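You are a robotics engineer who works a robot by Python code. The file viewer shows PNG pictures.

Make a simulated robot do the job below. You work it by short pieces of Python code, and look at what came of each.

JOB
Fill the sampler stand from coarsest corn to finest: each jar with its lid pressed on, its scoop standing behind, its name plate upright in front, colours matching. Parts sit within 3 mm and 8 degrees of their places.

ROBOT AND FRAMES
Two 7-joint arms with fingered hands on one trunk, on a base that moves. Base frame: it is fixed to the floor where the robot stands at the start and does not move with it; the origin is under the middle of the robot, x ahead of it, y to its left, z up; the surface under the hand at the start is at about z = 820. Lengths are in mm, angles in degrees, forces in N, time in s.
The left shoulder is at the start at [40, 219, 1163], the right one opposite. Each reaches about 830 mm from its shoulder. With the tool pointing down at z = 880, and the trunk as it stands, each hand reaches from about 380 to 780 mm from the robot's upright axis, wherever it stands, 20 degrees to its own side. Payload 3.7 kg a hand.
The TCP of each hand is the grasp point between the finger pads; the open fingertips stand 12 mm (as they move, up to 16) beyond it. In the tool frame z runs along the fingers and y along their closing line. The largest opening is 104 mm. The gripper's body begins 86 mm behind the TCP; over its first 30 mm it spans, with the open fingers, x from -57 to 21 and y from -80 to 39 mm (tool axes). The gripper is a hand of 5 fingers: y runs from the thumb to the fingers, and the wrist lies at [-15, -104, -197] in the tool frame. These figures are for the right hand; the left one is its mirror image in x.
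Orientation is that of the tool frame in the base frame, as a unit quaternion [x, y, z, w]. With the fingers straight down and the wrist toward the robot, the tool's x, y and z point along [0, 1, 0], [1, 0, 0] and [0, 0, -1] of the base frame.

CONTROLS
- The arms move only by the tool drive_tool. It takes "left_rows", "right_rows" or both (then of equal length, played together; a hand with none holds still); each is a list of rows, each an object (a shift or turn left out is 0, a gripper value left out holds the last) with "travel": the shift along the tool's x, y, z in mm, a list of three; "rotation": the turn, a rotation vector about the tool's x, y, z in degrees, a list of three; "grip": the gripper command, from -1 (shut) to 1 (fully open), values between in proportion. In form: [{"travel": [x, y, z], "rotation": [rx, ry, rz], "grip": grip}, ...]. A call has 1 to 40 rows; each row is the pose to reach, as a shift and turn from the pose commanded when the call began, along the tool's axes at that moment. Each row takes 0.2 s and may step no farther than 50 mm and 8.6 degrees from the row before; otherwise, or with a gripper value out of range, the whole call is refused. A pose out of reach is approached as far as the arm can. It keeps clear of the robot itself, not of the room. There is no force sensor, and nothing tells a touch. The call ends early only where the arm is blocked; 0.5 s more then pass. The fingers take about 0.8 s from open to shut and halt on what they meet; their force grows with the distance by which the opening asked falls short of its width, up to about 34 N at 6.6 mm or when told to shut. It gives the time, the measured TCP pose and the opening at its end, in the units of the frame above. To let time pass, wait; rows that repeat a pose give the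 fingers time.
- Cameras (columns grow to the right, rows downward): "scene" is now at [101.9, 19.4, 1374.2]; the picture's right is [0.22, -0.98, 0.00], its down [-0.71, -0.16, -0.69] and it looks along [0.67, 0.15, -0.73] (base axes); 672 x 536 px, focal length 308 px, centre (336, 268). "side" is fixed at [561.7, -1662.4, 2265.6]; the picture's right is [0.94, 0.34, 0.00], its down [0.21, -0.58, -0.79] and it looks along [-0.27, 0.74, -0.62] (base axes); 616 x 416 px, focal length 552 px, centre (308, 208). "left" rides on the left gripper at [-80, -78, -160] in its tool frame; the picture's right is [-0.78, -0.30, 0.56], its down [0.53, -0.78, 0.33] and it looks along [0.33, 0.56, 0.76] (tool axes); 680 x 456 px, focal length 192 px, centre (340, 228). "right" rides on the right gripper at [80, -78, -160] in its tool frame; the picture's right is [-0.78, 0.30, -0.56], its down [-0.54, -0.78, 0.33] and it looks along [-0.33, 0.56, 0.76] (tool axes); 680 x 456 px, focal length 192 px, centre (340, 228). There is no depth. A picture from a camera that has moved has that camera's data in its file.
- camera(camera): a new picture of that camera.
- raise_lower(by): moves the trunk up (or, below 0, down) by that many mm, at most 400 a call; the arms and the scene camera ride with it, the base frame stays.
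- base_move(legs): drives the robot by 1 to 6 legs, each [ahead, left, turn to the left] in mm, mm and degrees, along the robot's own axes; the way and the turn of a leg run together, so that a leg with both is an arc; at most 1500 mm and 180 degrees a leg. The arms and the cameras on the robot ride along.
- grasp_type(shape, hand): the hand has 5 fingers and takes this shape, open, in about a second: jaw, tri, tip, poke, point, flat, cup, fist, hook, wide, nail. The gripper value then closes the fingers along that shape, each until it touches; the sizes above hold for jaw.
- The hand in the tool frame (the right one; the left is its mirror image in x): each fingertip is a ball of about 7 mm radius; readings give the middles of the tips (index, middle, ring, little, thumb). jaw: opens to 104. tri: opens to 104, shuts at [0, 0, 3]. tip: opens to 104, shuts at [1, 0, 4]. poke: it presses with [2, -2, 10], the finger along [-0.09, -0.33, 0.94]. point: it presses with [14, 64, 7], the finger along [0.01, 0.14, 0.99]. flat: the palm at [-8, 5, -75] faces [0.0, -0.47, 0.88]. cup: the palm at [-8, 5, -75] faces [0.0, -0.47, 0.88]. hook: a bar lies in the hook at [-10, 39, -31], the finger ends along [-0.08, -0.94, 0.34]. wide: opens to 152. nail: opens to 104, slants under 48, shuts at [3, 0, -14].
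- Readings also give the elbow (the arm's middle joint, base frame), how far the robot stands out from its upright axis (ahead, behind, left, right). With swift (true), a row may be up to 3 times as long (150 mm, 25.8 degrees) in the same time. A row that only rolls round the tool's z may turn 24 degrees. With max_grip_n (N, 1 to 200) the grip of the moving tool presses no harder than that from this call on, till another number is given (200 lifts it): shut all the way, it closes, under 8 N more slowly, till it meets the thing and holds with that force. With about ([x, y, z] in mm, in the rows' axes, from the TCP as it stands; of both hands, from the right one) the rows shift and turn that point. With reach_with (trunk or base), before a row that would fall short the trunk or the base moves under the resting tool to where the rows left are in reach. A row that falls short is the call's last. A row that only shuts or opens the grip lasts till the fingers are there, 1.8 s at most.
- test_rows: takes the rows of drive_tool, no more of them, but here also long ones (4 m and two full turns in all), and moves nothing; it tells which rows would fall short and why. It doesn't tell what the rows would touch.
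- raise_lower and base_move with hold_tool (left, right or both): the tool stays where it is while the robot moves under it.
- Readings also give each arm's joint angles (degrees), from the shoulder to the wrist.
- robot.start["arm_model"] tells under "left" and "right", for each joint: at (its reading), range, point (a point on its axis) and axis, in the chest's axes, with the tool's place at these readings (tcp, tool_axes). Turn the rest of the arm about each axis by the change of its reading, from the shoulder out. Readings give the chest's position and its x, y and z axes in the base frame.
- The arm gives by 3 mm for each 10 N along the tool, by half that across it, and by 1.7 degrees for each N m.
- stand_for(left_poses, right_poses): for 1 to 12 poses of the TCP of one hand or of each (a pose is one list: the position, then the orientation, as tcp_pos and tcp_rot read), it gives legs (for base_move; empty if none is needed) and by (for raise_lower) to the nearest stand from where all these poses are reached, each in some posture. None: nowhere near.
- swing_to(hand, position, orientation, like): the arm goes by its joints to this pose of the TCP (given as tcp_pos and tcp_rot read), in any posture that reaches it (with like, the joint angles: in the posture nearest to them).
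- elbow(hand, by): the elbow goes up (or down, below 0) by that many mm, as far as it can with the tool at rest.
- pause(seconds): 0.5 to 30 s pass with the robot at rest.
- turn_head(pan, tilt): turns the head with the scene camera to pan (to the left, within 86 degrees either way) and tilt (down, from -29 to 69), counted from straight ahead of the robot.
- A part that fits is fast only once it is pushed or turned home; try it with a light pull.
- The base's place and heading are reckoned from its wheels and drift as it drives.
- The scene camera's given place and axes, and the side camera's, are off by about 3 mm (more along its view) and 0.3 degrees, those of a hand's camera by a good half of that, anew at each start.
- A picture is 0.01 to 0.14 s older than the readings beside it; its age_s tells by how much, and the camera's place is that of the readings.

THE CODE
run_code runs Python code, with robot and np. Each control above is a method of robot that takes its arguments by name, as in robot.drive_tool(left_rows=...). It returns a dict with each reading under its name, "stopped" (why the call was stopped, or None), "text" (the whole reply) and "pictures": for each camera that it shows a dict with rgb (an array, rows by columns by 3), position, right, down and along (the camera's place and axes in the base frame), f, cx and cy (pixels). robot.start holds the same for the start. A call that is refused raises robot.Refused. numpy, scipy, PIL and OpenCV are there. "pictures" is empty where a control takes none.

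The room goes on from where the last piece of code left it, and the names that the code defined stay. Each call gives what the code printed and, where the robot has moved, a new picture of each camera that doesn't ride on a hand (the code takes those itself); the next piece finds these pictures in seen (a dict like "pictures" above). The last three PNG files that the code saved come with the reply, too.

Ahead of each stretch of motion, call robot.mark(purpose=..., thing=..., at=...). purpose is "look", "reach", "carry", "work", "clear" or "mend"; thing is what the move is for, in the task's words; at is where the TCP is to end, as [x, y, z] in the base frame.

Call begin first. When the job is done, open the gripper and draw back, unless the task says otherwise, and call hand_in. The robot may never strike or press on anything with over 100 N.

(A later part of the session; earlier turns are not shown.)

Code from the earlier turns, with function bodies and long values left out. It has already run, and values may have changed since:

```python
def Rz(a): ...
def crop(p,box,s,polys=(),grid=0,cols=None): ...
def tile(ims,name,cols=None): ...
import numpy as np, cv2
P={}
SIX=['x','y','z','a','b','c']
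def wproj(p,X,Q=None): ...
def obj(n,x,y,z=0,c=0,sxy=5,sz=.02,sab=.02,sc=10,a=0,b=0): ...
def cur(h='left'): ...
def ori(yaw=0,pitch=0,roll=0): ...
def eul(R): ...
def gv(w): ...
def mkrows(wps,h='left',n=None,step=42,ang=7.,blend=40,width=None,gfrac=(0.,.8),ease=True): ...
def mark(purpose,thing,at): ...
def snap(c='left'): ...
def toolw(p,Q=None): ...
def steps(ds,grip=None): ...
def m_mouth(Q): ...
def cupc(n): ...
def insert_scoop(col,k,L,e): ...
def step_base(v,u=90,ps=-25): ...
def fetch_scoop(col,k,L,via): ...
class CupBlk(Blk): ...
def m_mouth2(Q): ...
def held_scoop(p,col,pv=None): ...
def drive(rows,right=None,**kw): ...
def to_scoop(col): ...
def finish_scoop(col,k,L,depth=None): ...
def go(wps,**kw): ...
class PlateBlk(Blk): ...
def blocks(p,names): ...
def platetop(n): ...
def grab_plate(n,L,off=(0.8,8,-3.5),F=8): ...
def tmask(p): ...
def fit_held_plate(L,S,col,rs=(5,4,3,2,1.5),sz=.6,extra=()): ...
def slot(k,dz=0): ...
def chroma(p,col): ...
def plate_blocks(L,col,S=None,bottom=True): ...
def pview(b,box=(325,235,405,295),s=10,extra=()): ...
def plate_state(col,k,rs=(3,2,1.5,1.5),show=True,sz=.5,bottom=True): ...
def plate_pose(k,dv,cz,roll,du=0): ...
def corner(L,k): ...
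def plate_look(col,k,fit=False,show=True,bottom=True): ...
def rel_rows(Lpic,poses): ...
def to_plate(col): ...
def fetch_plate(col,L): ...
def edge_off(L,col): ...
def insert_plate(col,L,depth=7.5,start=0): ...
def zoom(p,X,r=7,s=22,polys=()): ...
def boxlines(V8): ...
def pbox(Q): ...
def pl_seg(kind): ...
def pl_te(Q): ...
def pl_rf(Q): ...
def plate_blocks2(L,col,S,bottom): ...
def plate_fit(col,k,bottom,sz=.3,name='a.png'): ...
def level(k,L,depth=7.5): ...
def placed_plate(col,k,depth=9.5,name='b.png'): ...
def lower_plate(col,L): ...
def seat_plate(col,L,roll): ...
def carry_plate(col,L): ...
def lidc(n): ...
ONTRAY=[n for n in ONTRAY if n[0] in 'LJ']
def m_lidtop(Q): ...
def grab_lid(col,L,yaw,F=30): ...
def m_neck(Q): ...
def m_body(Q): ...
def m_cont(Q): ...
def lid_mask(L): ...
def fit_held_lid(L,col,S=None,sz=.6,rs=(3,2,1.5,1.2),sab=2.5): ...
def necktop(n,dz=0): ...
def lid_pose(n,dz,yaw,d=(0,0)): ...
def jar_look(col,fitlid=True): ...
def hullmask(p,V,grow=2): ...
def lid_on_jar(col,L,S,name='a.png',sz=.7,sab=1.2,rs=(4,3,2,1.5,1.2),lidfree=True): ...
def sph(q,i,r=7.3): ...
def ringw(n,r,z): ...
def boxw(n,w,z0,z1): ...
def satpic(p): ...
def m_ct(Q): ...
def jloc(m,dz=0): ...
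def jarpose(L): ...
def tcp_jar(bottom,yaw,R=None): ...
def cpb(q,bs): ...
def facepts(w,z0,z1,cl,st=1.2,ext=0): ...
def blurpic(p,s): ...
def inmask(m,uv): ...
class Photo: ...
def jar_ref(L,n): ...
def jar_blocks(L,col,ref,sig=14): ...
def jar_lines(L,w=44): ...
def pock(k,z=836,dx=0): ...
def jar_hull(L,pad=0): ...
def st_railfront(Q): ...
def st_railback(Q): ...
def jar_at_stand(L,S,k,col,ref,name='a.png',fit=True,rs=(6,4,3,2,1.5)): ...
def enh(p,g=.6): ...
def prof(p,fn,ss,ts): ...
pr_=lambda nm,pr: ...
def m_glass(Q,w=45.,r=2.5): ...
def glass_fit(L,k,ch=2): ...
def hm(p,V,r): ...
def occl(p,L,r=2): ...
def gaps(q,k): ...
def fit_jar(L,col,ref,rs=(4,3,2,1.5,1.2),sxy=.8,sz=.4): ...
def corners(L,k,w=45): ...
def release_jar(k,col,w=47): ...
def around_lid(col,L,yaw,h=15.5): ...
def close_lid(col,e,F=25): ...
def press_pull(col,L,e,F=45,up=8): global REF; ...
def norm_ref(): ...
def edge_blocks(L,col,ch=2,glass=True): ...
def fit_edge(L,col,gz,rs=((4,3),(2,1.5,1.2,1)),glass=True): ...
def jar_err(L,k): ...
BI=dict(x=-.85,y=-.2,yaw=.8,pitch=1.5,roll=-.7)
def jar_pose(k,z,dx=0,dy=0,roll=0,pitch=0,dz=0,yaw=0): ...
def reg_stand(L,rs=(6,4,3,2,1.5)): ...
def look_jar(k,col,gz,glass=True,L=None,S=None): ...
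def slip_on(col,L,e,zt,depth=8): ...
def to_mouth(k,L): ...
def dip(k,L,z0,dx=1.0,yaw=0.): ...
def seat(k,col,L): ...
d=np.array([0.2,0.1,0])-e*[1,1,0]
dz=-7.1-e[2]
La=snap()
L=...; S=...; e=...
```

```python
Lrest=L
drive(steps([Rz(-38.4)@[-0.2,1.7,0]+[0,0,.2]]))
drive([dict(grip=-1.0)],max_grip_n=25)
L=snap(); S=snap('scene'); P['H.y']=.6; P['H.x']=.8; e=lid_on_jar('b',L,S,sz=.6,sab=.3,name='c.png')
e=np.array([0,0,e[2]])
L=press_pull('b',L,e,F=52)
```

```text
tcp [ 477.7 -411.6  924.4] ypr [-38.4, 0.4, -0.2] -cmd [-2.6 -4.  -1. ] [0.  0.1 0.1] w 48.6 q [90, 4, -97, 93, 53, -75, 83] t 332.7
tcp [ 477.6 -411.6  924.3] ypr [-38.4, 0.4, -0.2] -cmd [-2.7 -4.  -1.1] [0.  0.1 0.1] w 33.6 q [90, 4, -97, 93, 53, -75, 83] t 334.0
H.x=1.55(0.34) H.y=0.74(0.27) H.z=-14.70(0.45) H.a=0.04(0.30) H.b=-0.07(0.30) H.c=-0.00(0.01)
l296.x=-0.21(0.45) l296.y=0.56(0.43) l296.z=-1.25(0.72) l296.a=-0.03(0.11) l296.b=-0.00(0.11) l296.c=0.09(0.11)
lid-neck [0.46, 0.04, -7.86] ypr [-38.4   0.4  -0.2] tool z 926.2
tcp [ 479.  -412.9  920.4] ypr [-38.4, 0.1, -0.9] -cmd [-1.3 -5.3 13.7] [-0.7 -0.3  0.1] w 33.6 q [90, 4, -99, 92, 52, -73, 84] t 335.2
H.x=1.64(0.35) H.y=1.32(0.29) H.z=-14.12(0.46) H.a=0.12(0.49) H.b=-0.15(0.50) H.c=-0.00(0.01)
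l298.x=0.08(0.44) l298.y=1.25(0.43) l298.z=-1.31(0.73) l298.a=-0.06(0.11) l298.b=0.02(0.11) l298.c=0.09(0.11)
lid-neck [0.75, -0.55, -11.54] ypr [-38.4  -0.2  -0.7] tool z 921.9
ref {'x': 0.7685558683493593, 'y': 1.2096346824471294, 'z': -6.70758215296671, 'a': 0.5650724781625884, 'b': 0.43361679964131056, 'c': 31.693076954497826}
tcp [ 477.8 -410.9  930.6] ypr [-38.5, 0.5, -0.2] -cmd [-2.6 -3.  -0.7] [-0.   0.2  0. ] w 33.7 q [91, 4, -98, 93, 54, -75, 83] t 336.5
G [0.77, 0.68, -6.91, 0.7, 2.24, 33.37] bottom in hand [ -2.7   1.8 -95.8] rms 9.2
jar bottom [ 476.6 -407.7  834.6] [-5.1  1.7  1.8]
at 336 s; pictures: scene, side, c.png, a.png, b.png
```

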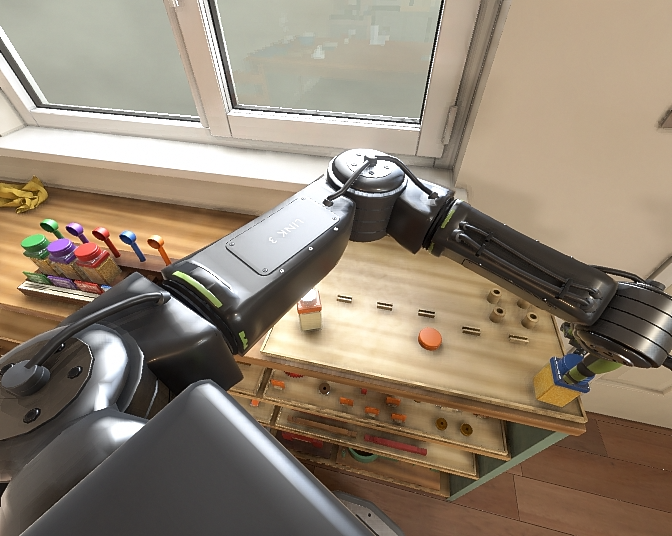

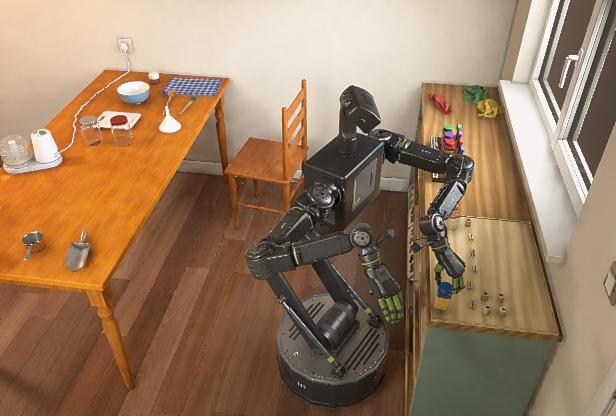

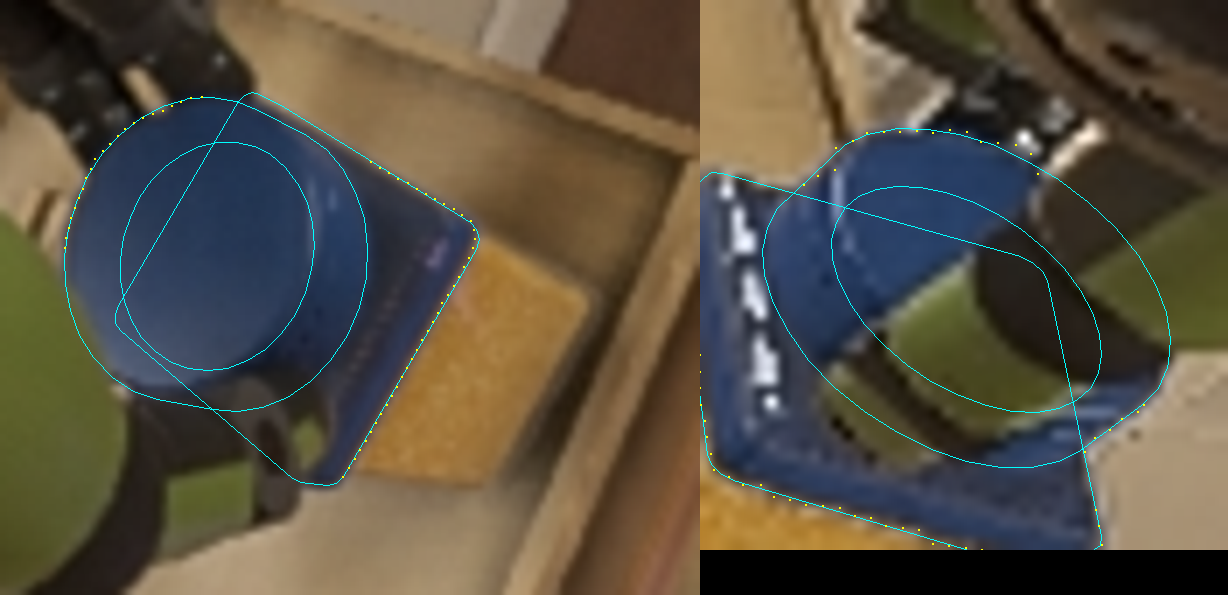

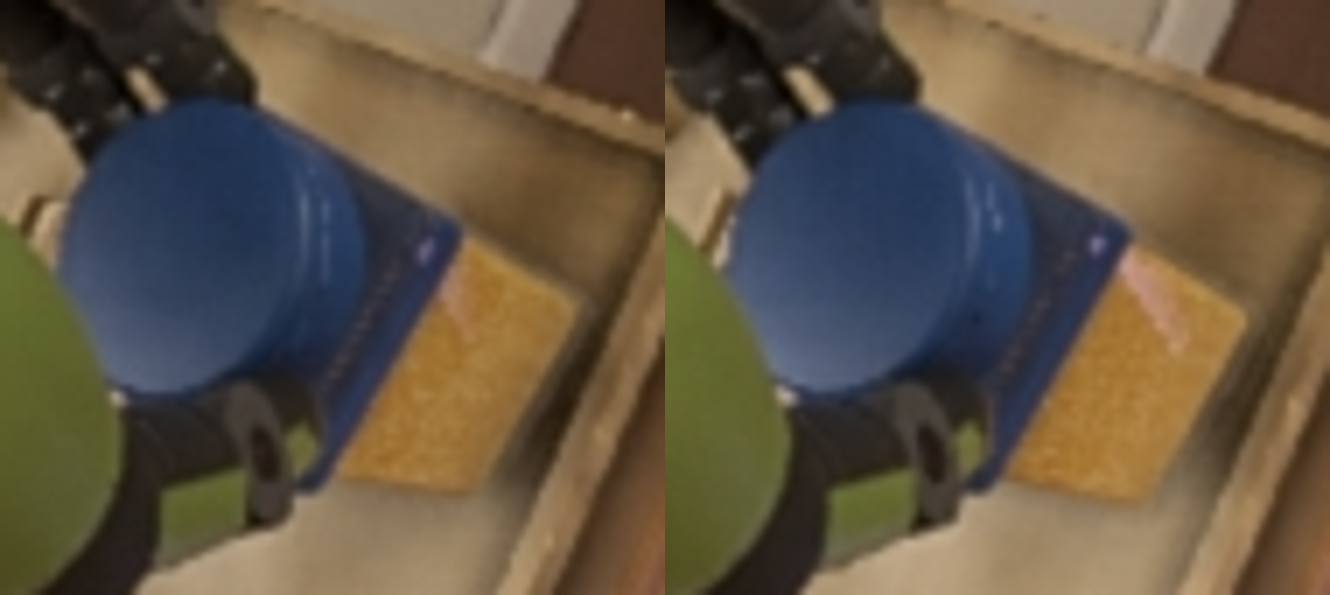

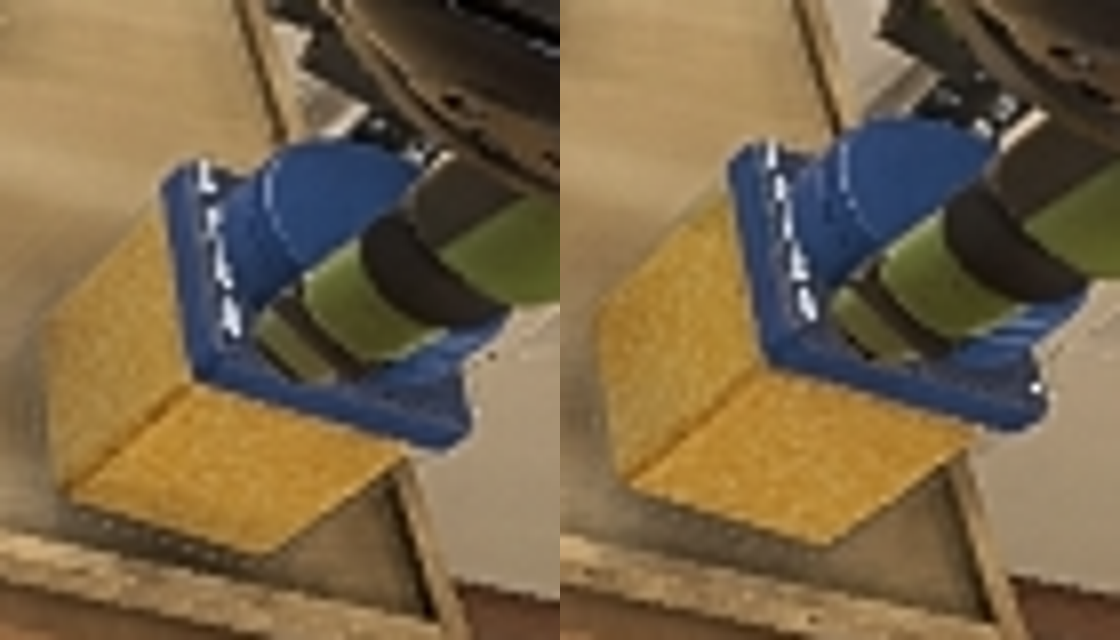

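```python
GZ=-7.0; ONTRAY.remove('Jb')
for k,v in zip(SIX,(1.3,0.3,GZ,1.5,3.0,-56.0)): P['G.'+k]=v
hov,Rp=jar_pose(4,882,-7,-2,roll=2.5); print(hov,eul(Rp))
mark('carry','blue jar',jar_pose(4,836)[0])
p0=cur()[0]
wps=[(p0+[4,6,45],None),([570,-240,1032],ori(-5)),([635,10,1036],ori(30)),([600,200,1025],ori(48)),([524,320,1005],Rp),([526,405,990],None),(hov,None)]
rows=mkrows(wps,step=42,blend=50); print(len(rows)); t=robot.test_rows(left_rows=rows)['text']; print(t[:400])
if t.startswith('every'):
    drive(rows); L,e=look_jar(4,'b',GZ)
```

```text
[531.9 452.  977.8] [57.4 -1.4  3.5]
27
every row is in reach
left fingertips at the last pose, as now bent (base frame): [[448.0, 569.0, 978.0], [431.0, 575.0, 979.0], [405.0, 549.0, 1045.0], [394.0, 552.0, 1051.0], [422.0, 526.0, 977.0]]
tcp [534.4 451.6 981. ] ypr [57.4, -1.5, 3.9] -cmd [-0.  -3.3  2. ] [ 0.3  0.1 -0.1] w 31.8 q [102, 128, -93, 113, 48, -83, 67] t 342.9
G [2.15, 0.97, -7.0, 1.42, 2.94, -57.47] sd [0.15, 0.18, 0.03, 0.2, 0.15, 0.4] bottom [ -2.4   3.2 -95.9] n [35, 20, 41] rms [0.25, 0.32, 0.31]
l302.x=-0.40(0.52) l302.y=0.75(0.48) l302.z=-1.07(0.40) l302.a=-0.07(0.09) l302.b=0.02(0.10) l302.c=0.11(0.09)
foot [-4.03, -2.08, 35.86] ypr [-1.6, -0.1, 2.8] FL,FR,BR,BL [[-26.4, 21.5, 37.0], [-27.6, -24.4, 34.7], [18.3, -25.7, 34.8], [19.6, 20.3, 37.0]] tool [534.8 450.4 981.7]
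at 343 s; pictures: scene, side, a.png
```

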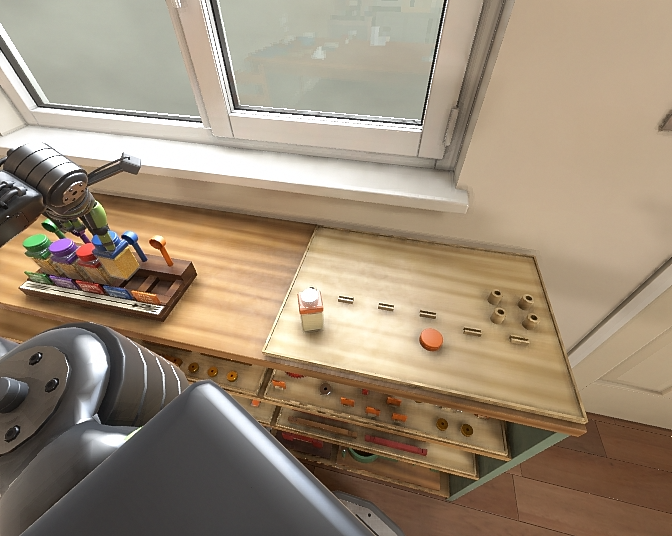

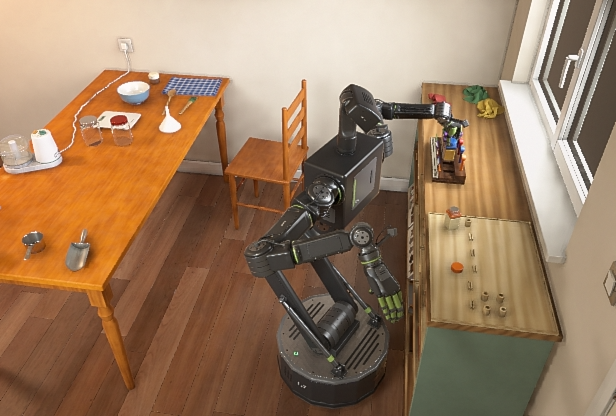

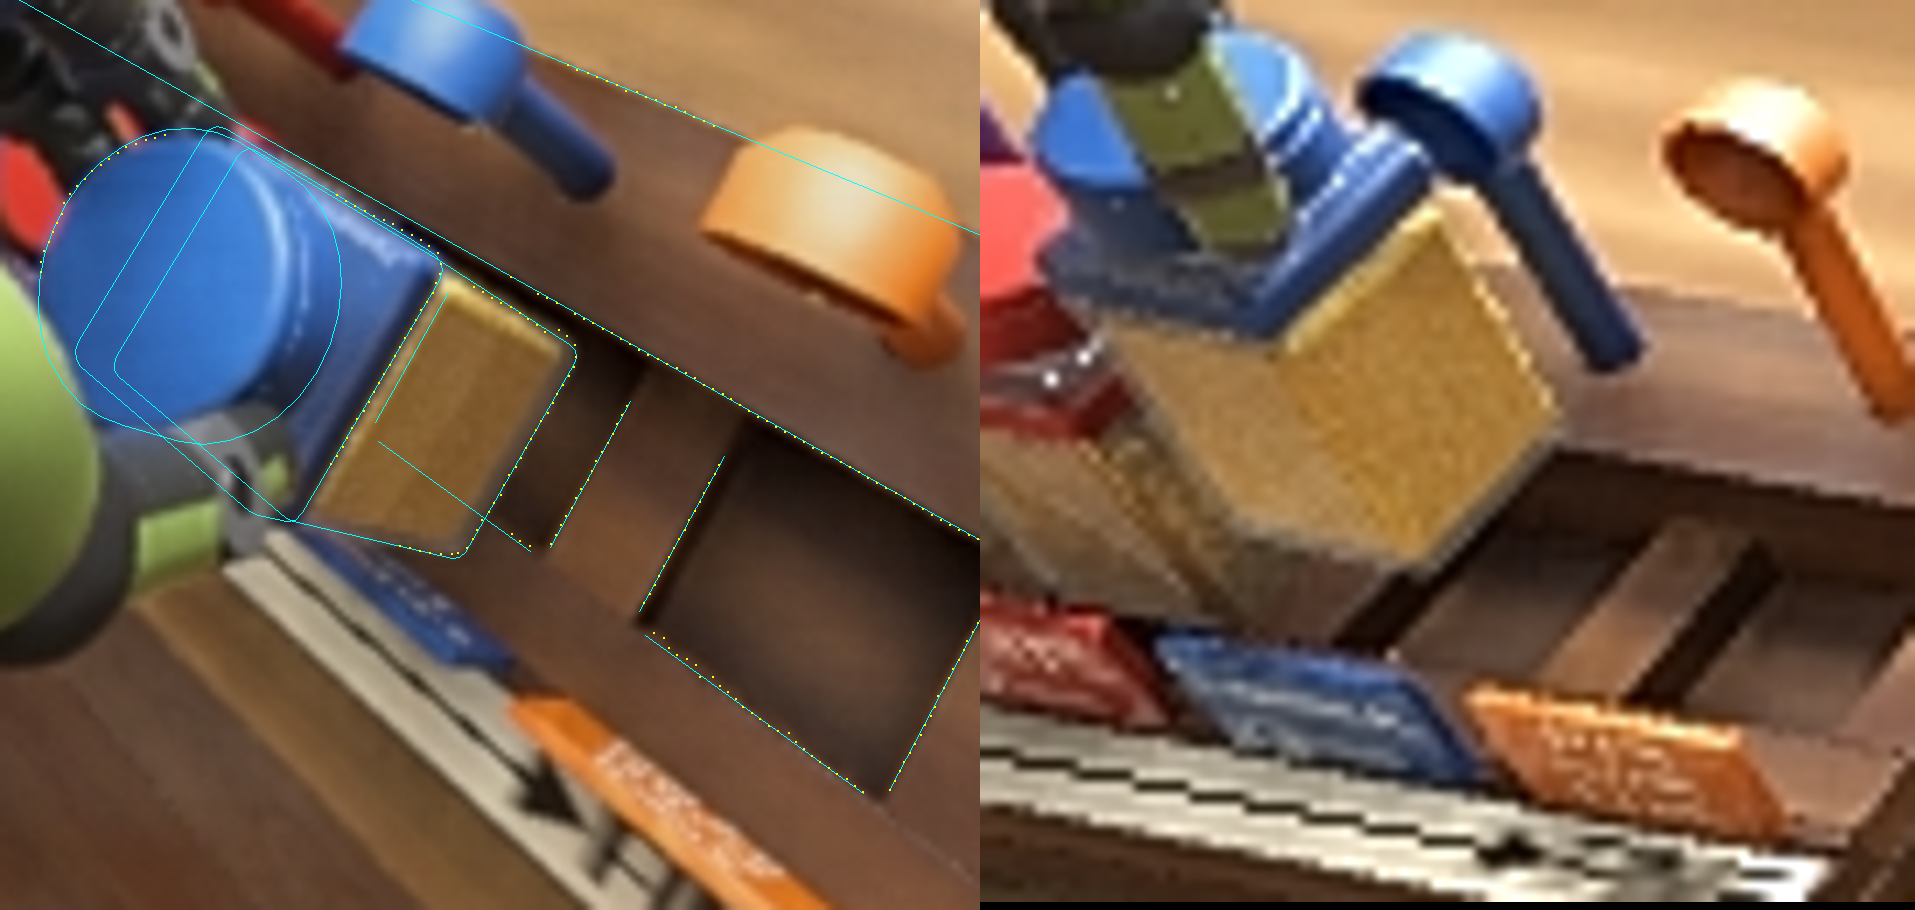

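```python
to_mouth(4,L)
L,e=look_jar(4,'b',GZ)
```

```text
tcp [536.3 450.4 948.2] ypr [59.0, -1.9, 5.4] -cmd [-0.8 -5.1  0.8] [0.  0.2 0. ] w 31.8 q [102, 128, -100, 113, 42, -79, 73] t 344.0
G [2.28, 0.92, -7.0, 1.43, 3.2, -57.2] sd [0.16, 0.19, 0.03, 0.21, 0.16, 0.4] bottom [ -2.7   3.1 -95.8] n [35, 19, 48] rms [0.22, 0.4, 0.42]
l304.x=-0.19(0.46) l304.y=0.31(0.42) l304.z=-1.69(0.35) l304.a=0.00(0.09) l304.b=0.04(0.10) l304.c=0.10(0.09)
foot [-1.68, 0.89, 3.0] ypr [0.4, -0.4, 4.1] FL,FR,BR,BL [[-24.8, 23.7, 4.5], [-24.5, -22.2, 1.2], [21.5, -21.9, 1.5], [21.2, 24.0, 4.8]] tool [536.5 451.  948.6]
at 344 s; pictures: scene, side, a.png
```

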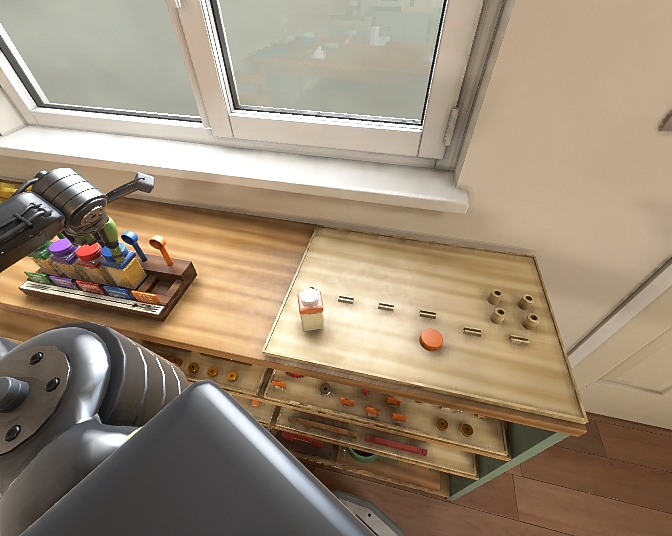

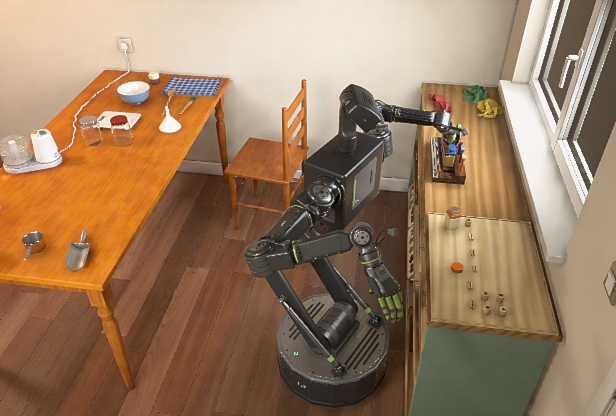

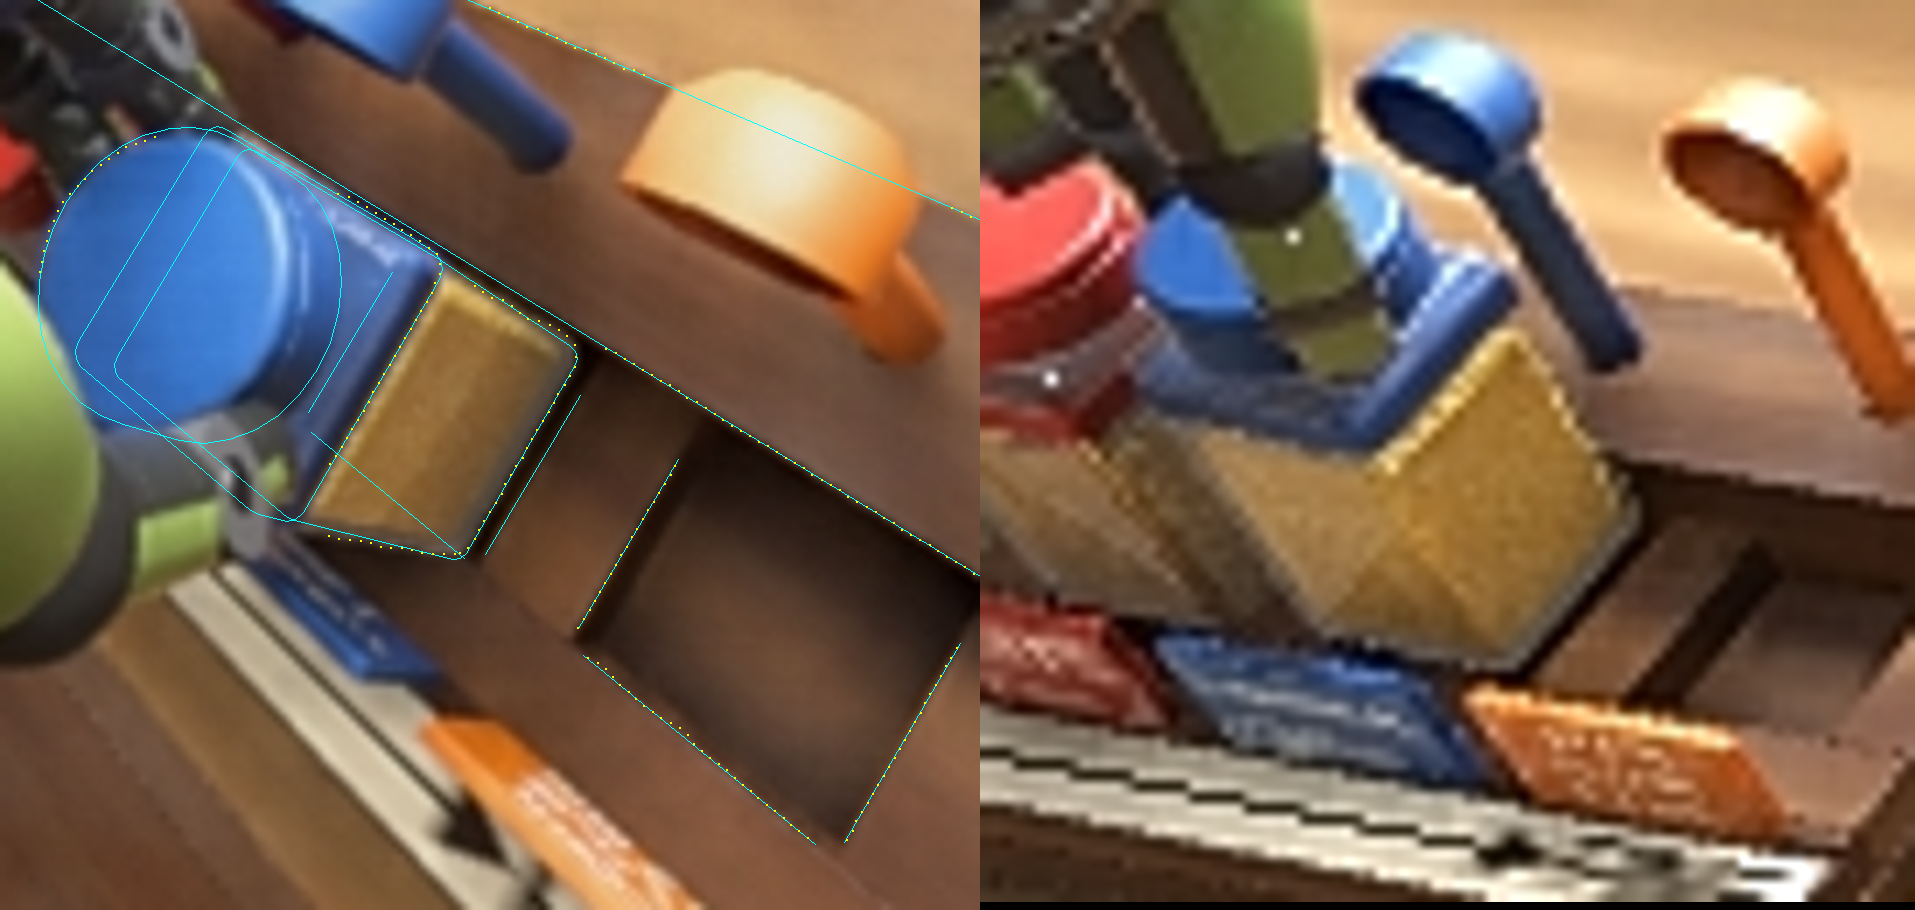

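```python
dip(4,L,853.3,dx=0.8)
L,e=look_jar(4,'b',GZ)
```

```text
tcp [537.7 452.4 944.5] ypr [58.5, -2.2, 5.9] -cmd [-1.4 -3.3  0.8] [ 0.2  0.2 -0. ] w 31.8 q [102, 127, -101, 113, 41, -78, 73] t 344.9
G [2.07, 0.77, -7.0, 2.56, 3.26, -56.32] sd [0.15, 0.18, 0.03, 0.21, 0.16, 0.39] bottom [ -3.    4.8 -95.8] n [35, 19, 47] rms [0.18, 0.31, 0.43]
l306.x=0.56(0.45) l306.y=0.58(0.41) l306.z=-1.65(0.33) l306.a=-0.04(0.09) l306.b=0.07(0.10) l306.c=0.07(0.09)
foot [-0.26, 2.4, -0.8] ypr [0.8, 0.2, 5.1] FL,FR,BR,BL [[-23.6, 25.0, 1.3], [-22.9, -20.8, -2.8], [23.1, -20.2, -2.9], [22.4, 25.6, 1.2]] tool [538.8 451.2 944.7]
at 345 s; pictures: scene, side, a.png
```

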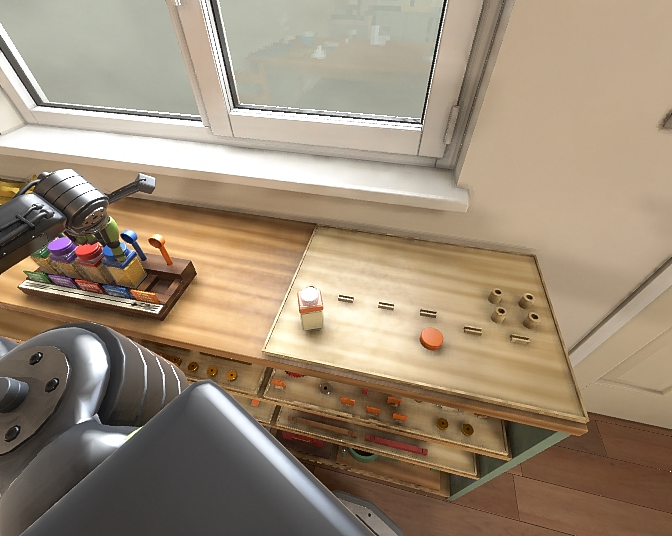

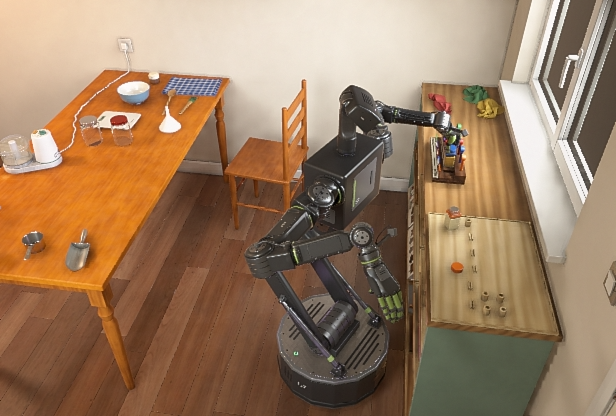

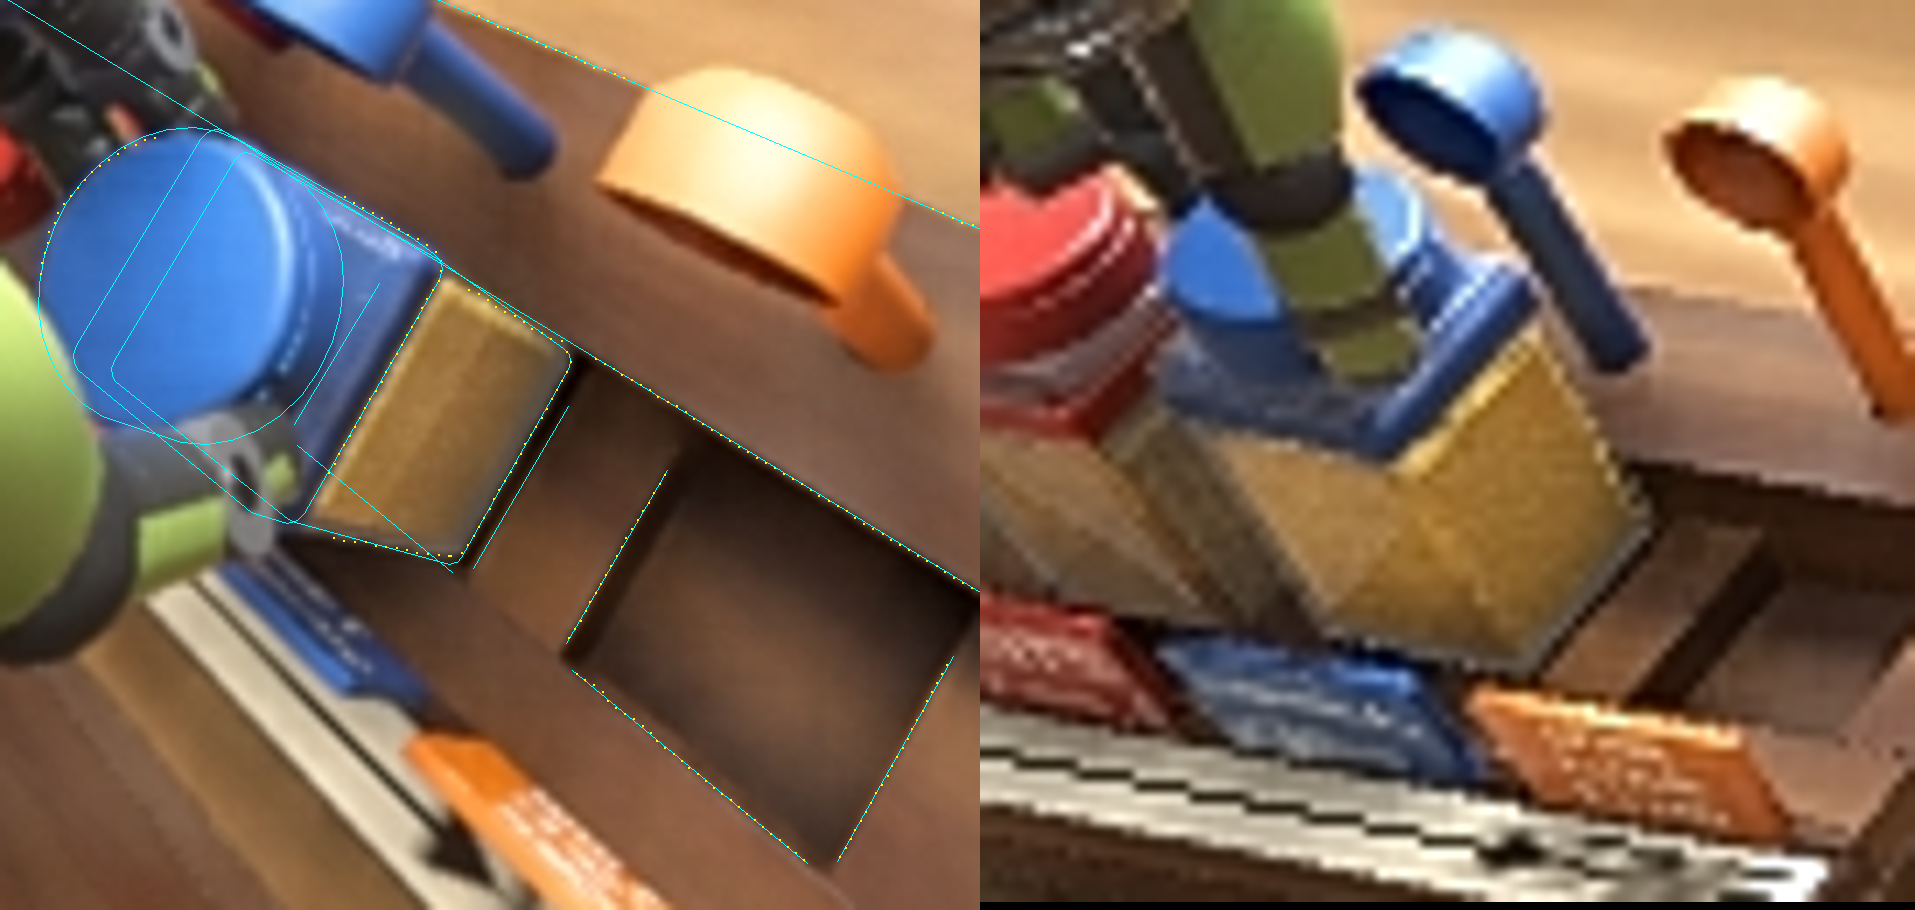

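```python
BI['x']=-1.7
P['G.a']=2.3; P['G.c']=-56.6
L,e=seat(4,'b',L)
BI['x']=-.85
```

```text
tcp [537.7 454.7 942.4] ypr [58.1, -2.8, 3.0] -cmd [-0.3 -2.4  2.6] [-0.1 -0.1 -0.1] w 31.8 q [102, 128, -100, 112, 45, -76, 71] t 346.0
G [2.0, 0.57, -7.0, 2.11, 2.66, -56.36] sd [0.14, 0.19, 0.03, 0.2, 0.15, 0.41] bottom [ -2.1   3.8 -95.8] n [41, 19, 47] rms [0.33, 0.16, 0.46]
l308.x=-0.24(0.46) l308.y=0.53(0.42) l308.z=-1.08(0.35) l308.a=-0.06(0.09) l308.b=0.01(0.10) l308.c=0.05(0.09)
foot [0.97, 0.1, -4.16] ypr [0.2, -0.9, 2.5] FL,FR,BR,BL [[-22.1, 23.0, -3.6], [-21.9, -23.0, -5.5], [24.1, -22.8, -4.8], [23.9, 23.2, -2.8]] tool [537.2 453.5 941.7]
tcp [538.7 457.6 931.9] ypr [58.1, -1.8, 0.9] -cmd [ 0.1 -3.4  2. ] [ 0.1  0.2 -0. ] w 31.8 q [102, 128, -101, 109, 47, -75, 70] t 347.0
G [1.95, 0.8, -7.0, 1.79, 2.18, -55.15] sd [0.4, 0.55, 0.03, 2.74, 2.2, 1.18] bottom [ -1.4   3.6 -95.9] n [42, 20] rms [0.3, 0.34]
l310.x=0.78(0.45) l310.y=0.25(0.41) l310.z=-1.35(0.33) l310.a=-0.05(0.09) l310.b=0.06(0.10) l310.c=-0.00(0.08)
foot [1.11, 0.29, -13.68] ypr [1.4, -0.6, 0.7] FL,FR,BR,BL [[-22.5, 22.7, -13.7], [-21.3, -23.3, -14.2], [24.7, -22.1, -13.7], [23.5, 23.9, -13.2]] tool [538.3 456.7 932.4]
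at 347 s; pictures: scene, side, a.png
```

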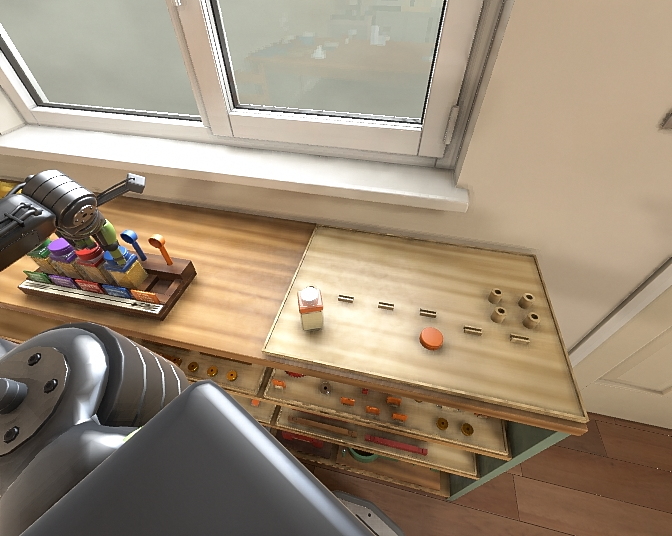

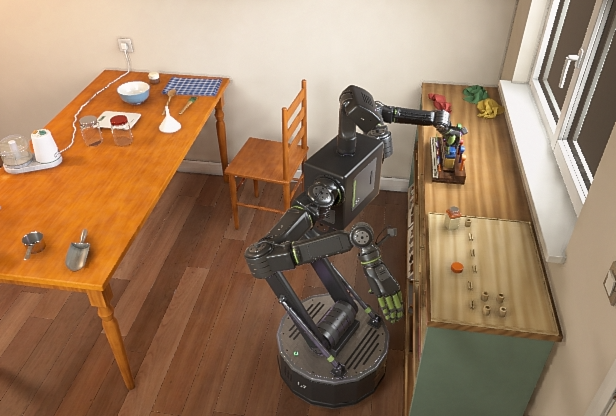

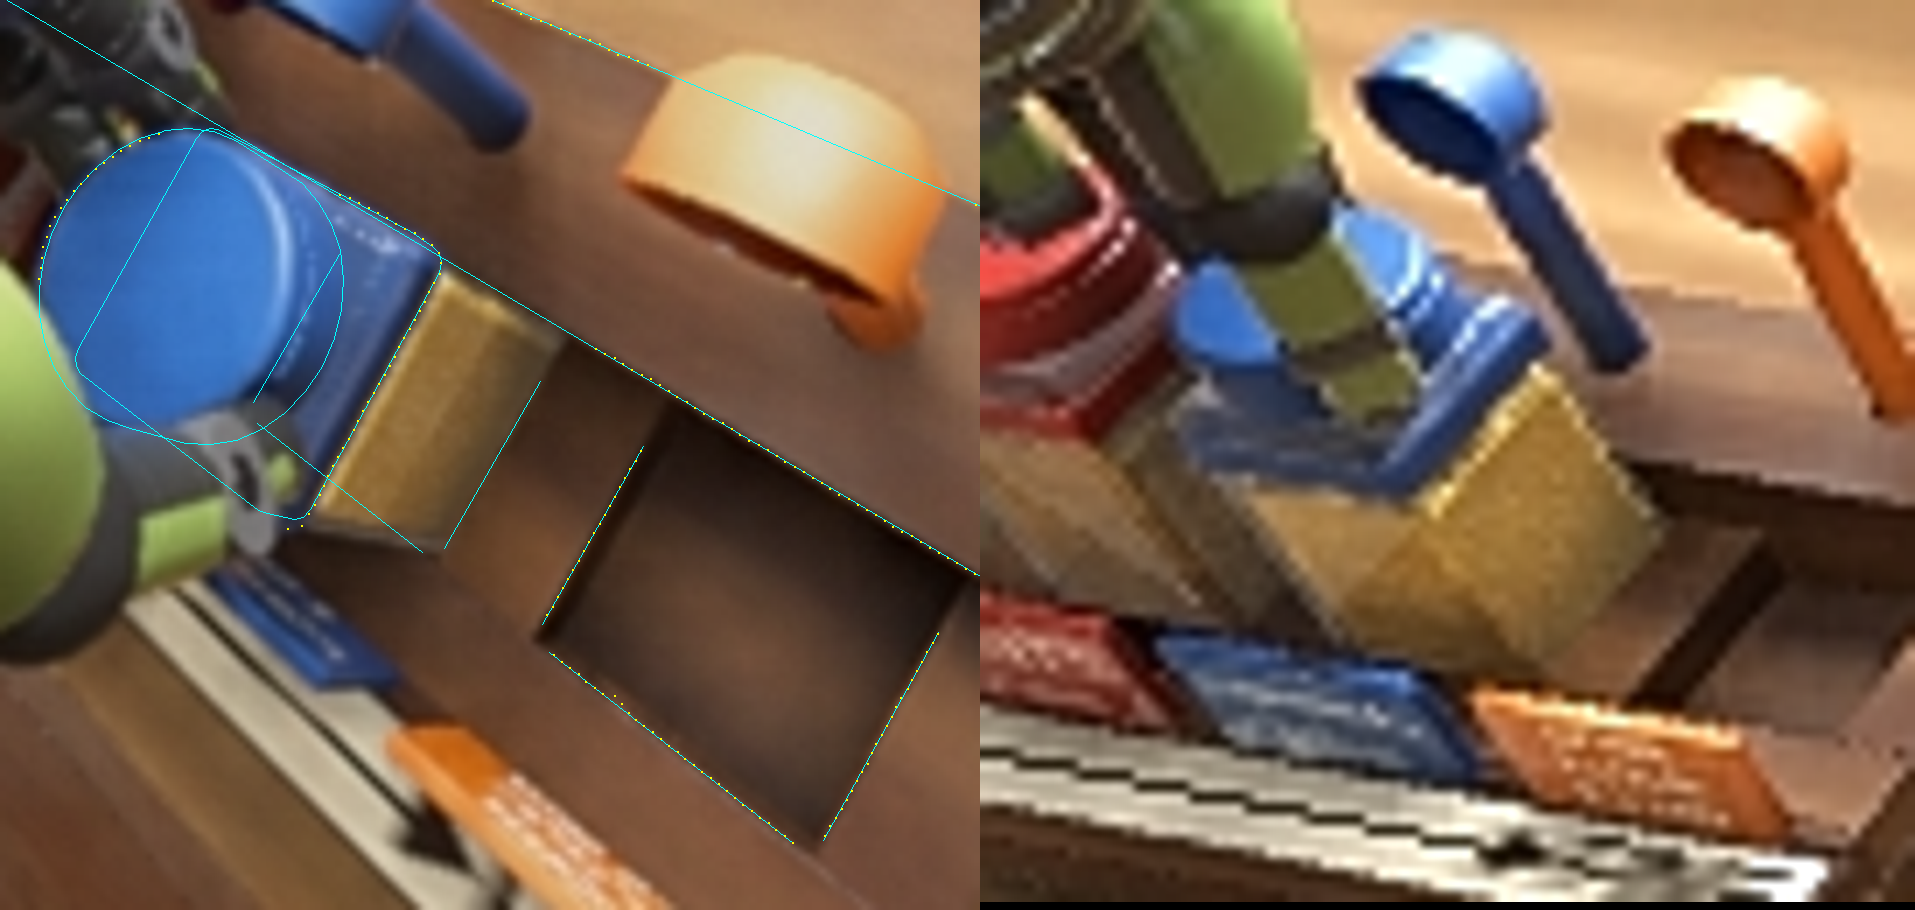

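```python
release_jar(4,'b')
Lrel=snap(); S=snap('scene')
c=wproj(S,pock(4,880)).astype(int)
tile([crop(Lrel,(300,200,480,375),5),crop(S,(10,c[1]-60,180,c[1]+40),6)],'a.png')
hv=lidc('Lo')+[0,0,50]; jo=necktop('Jo')
for yl,rel in ((25,58),(25,50),(25,42)):
    yj=P['Jo.c']+rel
    wps=[([535,360,1005],ori(52)),([625,80,1000],ori(40)),([570,-170,940],ori(yl)),(hv,ori(yl)),(hv+[0,0,-35],None),(hv+[0,10,30],None),([545,-40,965],ori(yj-10)),(jo+[0,0,36],ori(yj)),(jo+[0,0,-12],None),(jo+[0,0,50],None),([580,200,1005],ori(rel+8)),([528,330,995],ori(rel)),(pock(5,932),None)]
    rows=mkrows(wps,n=40,blend=5,width=60,ease=False); print(yl,rel,len(rows),robot.test_rows(left_rows=rows)['text'][:420])
```

```text
tcp [532.  449.1 979.9] ypr [58.1, -1.8, 0.9] -cmd [-1.4 -4.   2. ] [ 0.1  0.2 -0. ] w 48.0 q [102, 128, -93, 112, 50, -82, 66] t 348.4
25 58 40 left hand would fall short: row 29, 35, 36, 37, 38, 39, 40 (row 29: joint 3, 7 at its end (1 is at the shoulder); short by 23.0 mm and 1.0 degrees; another posture of the arm reaches the last pose; with reach_with the robot looks for a place from which the rows are in reach)
left fingertips at the last pose, as now bent (base frame): [[467.0, 518.0, 927.0], [451.0, 523.0, 927.0], [423.0, 494.0, 989.0], [412.0, 496.0,
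25 50 40 every row is in reach
left fingertips at the last pose, as now bent (base frame): [[471.0, 516.0, 927.0], [455.0, 523.0, 927.0], [424.0, 498.0, 989.0], [413.0, 501.0, 994.0], [434.0, 464.0, 928.0]]
25 42 40 every row is in reach
left fingertips at the last pose, as now bent (base frame): [[474.0, 512.0, 927.0], [460.0, 522.0, 927.0], [425.0, 501.0, 989.0], [415.0, 506.0, 994.0], [430.0, 466.0, 928.0]]
at 348 s; pictures: scene, side, a.png
```

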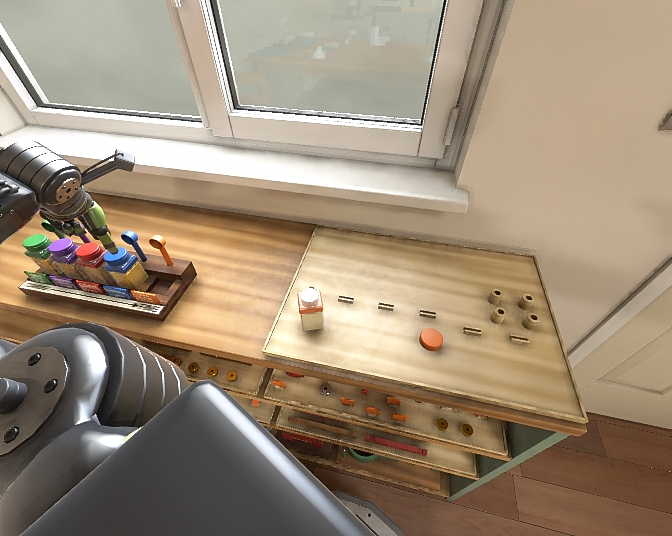

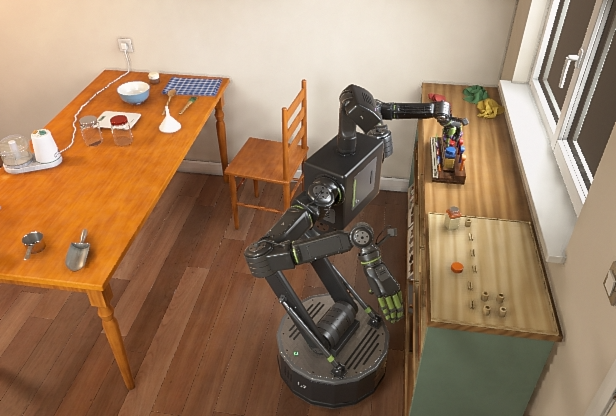

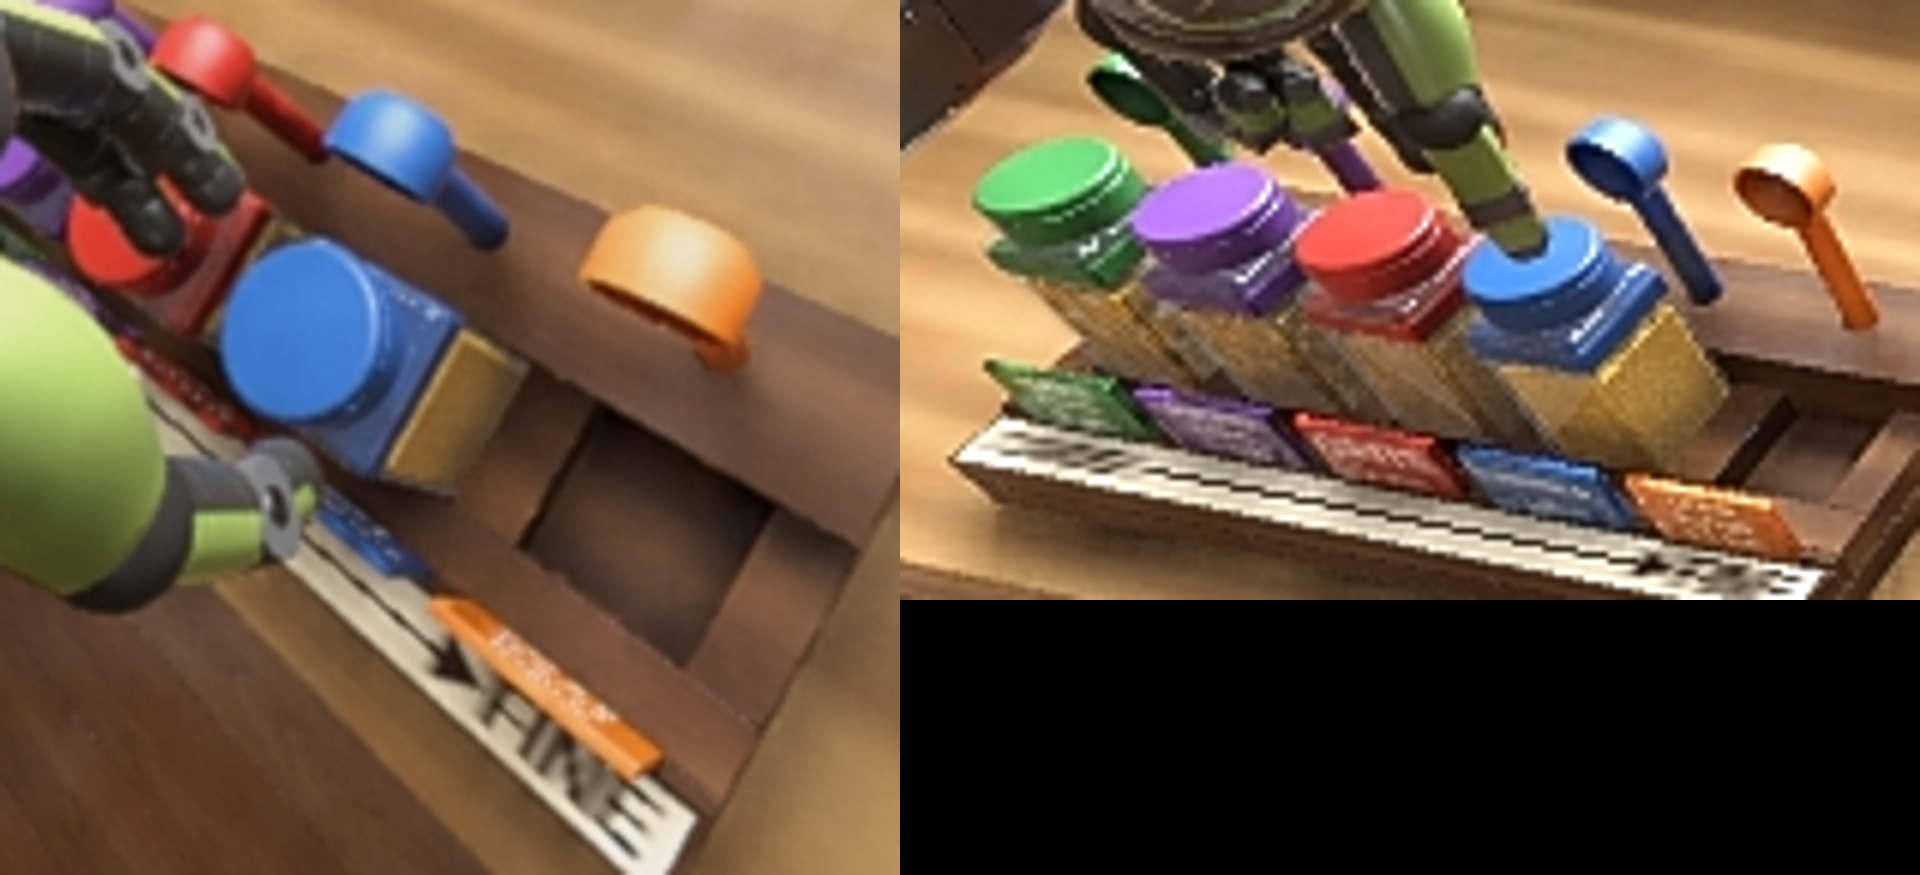

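```python
mark('reach','orange lid',lidc('Lo')+[0,0,15.7]); yw=28
ok=go([([535,360,1005],ori(52)),([625,80,1000],ori(42)),([570,-170,945],ori(yw)),(hv+[3,4,25],ori(yw)),(hv,None)],width=60,blend=50)
if ok:
    L=snap(); L,e=around_lid('o',L,yw,h=15.8); tile([crop(L,(290,200,430,330),6)],'a.png')
    obj('H',0.7,0,-14.8); p0=cur()[0]
    for rel in (54,52,50,48):
        yaw=P['Jo.c']+rel; hv2,Rh=lid_pose('Jo',22,yaw)
        wps=[(p0+[2,6,52],None),([548,-60,966],ori(yaw-10)),(hv2+[1,-14,6],Rh),(hv2,None),(hv2+[0,0,-50],None),(hv2+[0,0,15],None),([585,200,1005],ori(rel+10)),([528,330,995],ori(rel)),(pock(5,932),None)]
        print(rel,robot.test_rows(left_rows=mkrows(wps,step=46,blend=8))['text'][:200].split('\n')[0])
```

```text
tcp [ 543.6 -207.1  874.2] ypr [27.7, -0.1, 0.1] -cmd [-2.1 -3.1 -0.6] [ 0.1  0.1 -0.3] w 58.2 q [91, 19, -109, 106, 62, -101, 142] t 353.4
l314.x=0.45 l314.y=0.33 l314.z=0.68 l314.a=-0.01 l314.b=0.02 l314.c=-0.00
Lo.x=544.96 Lo.y=-207.97 Lo.z=0.00 Lo.a=0.00 Lo.b=-0.00 Lo.c=0.00
tool [ 545.6 -206.7  874.4] [27.8 -0.1  0.1]
tcp [ 544.7 -206.8  843.1] ypr [28.2, -0.0, 0.3] -cmd [-0.3 -1.3  0.7] [ 0.4  0.1 -0. ] w 58.4 q [89, 18, -112, 104, 61, -98, 144] t 354.7
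l315.x=-0.01 l315.y=-0.34 l315.z=0.51 l315.a=0.02 l315.b=-0.00 l315.c=0.00
tool [ 543.7 -208.5  842.9] [28.3 -0.2  0.3]
err [ 1.1  0.5 -0.9] [28.3 -0.2  0.3]
54 left hand would fall short: row 17, 18, 19, 20, 21, 22, 23, 24 (row 17: joint 3, 6 at its end (1 is at the shoulder); short by 28.0 mm and 2.0 degrees; another posture of the arm reaches the last pose
52 left hand would fall short: row 16, 17, 18, 19, 20 (row 16: joint 3, 6 at its end (1 is at the shoulder); short by 17.0 mm and 1.0 degrees; another posture of the arm reaches the last pose; with reach
50 every row is in reach
48 every row is in reach
at 355 s; pictures: scene, side, a.png
```

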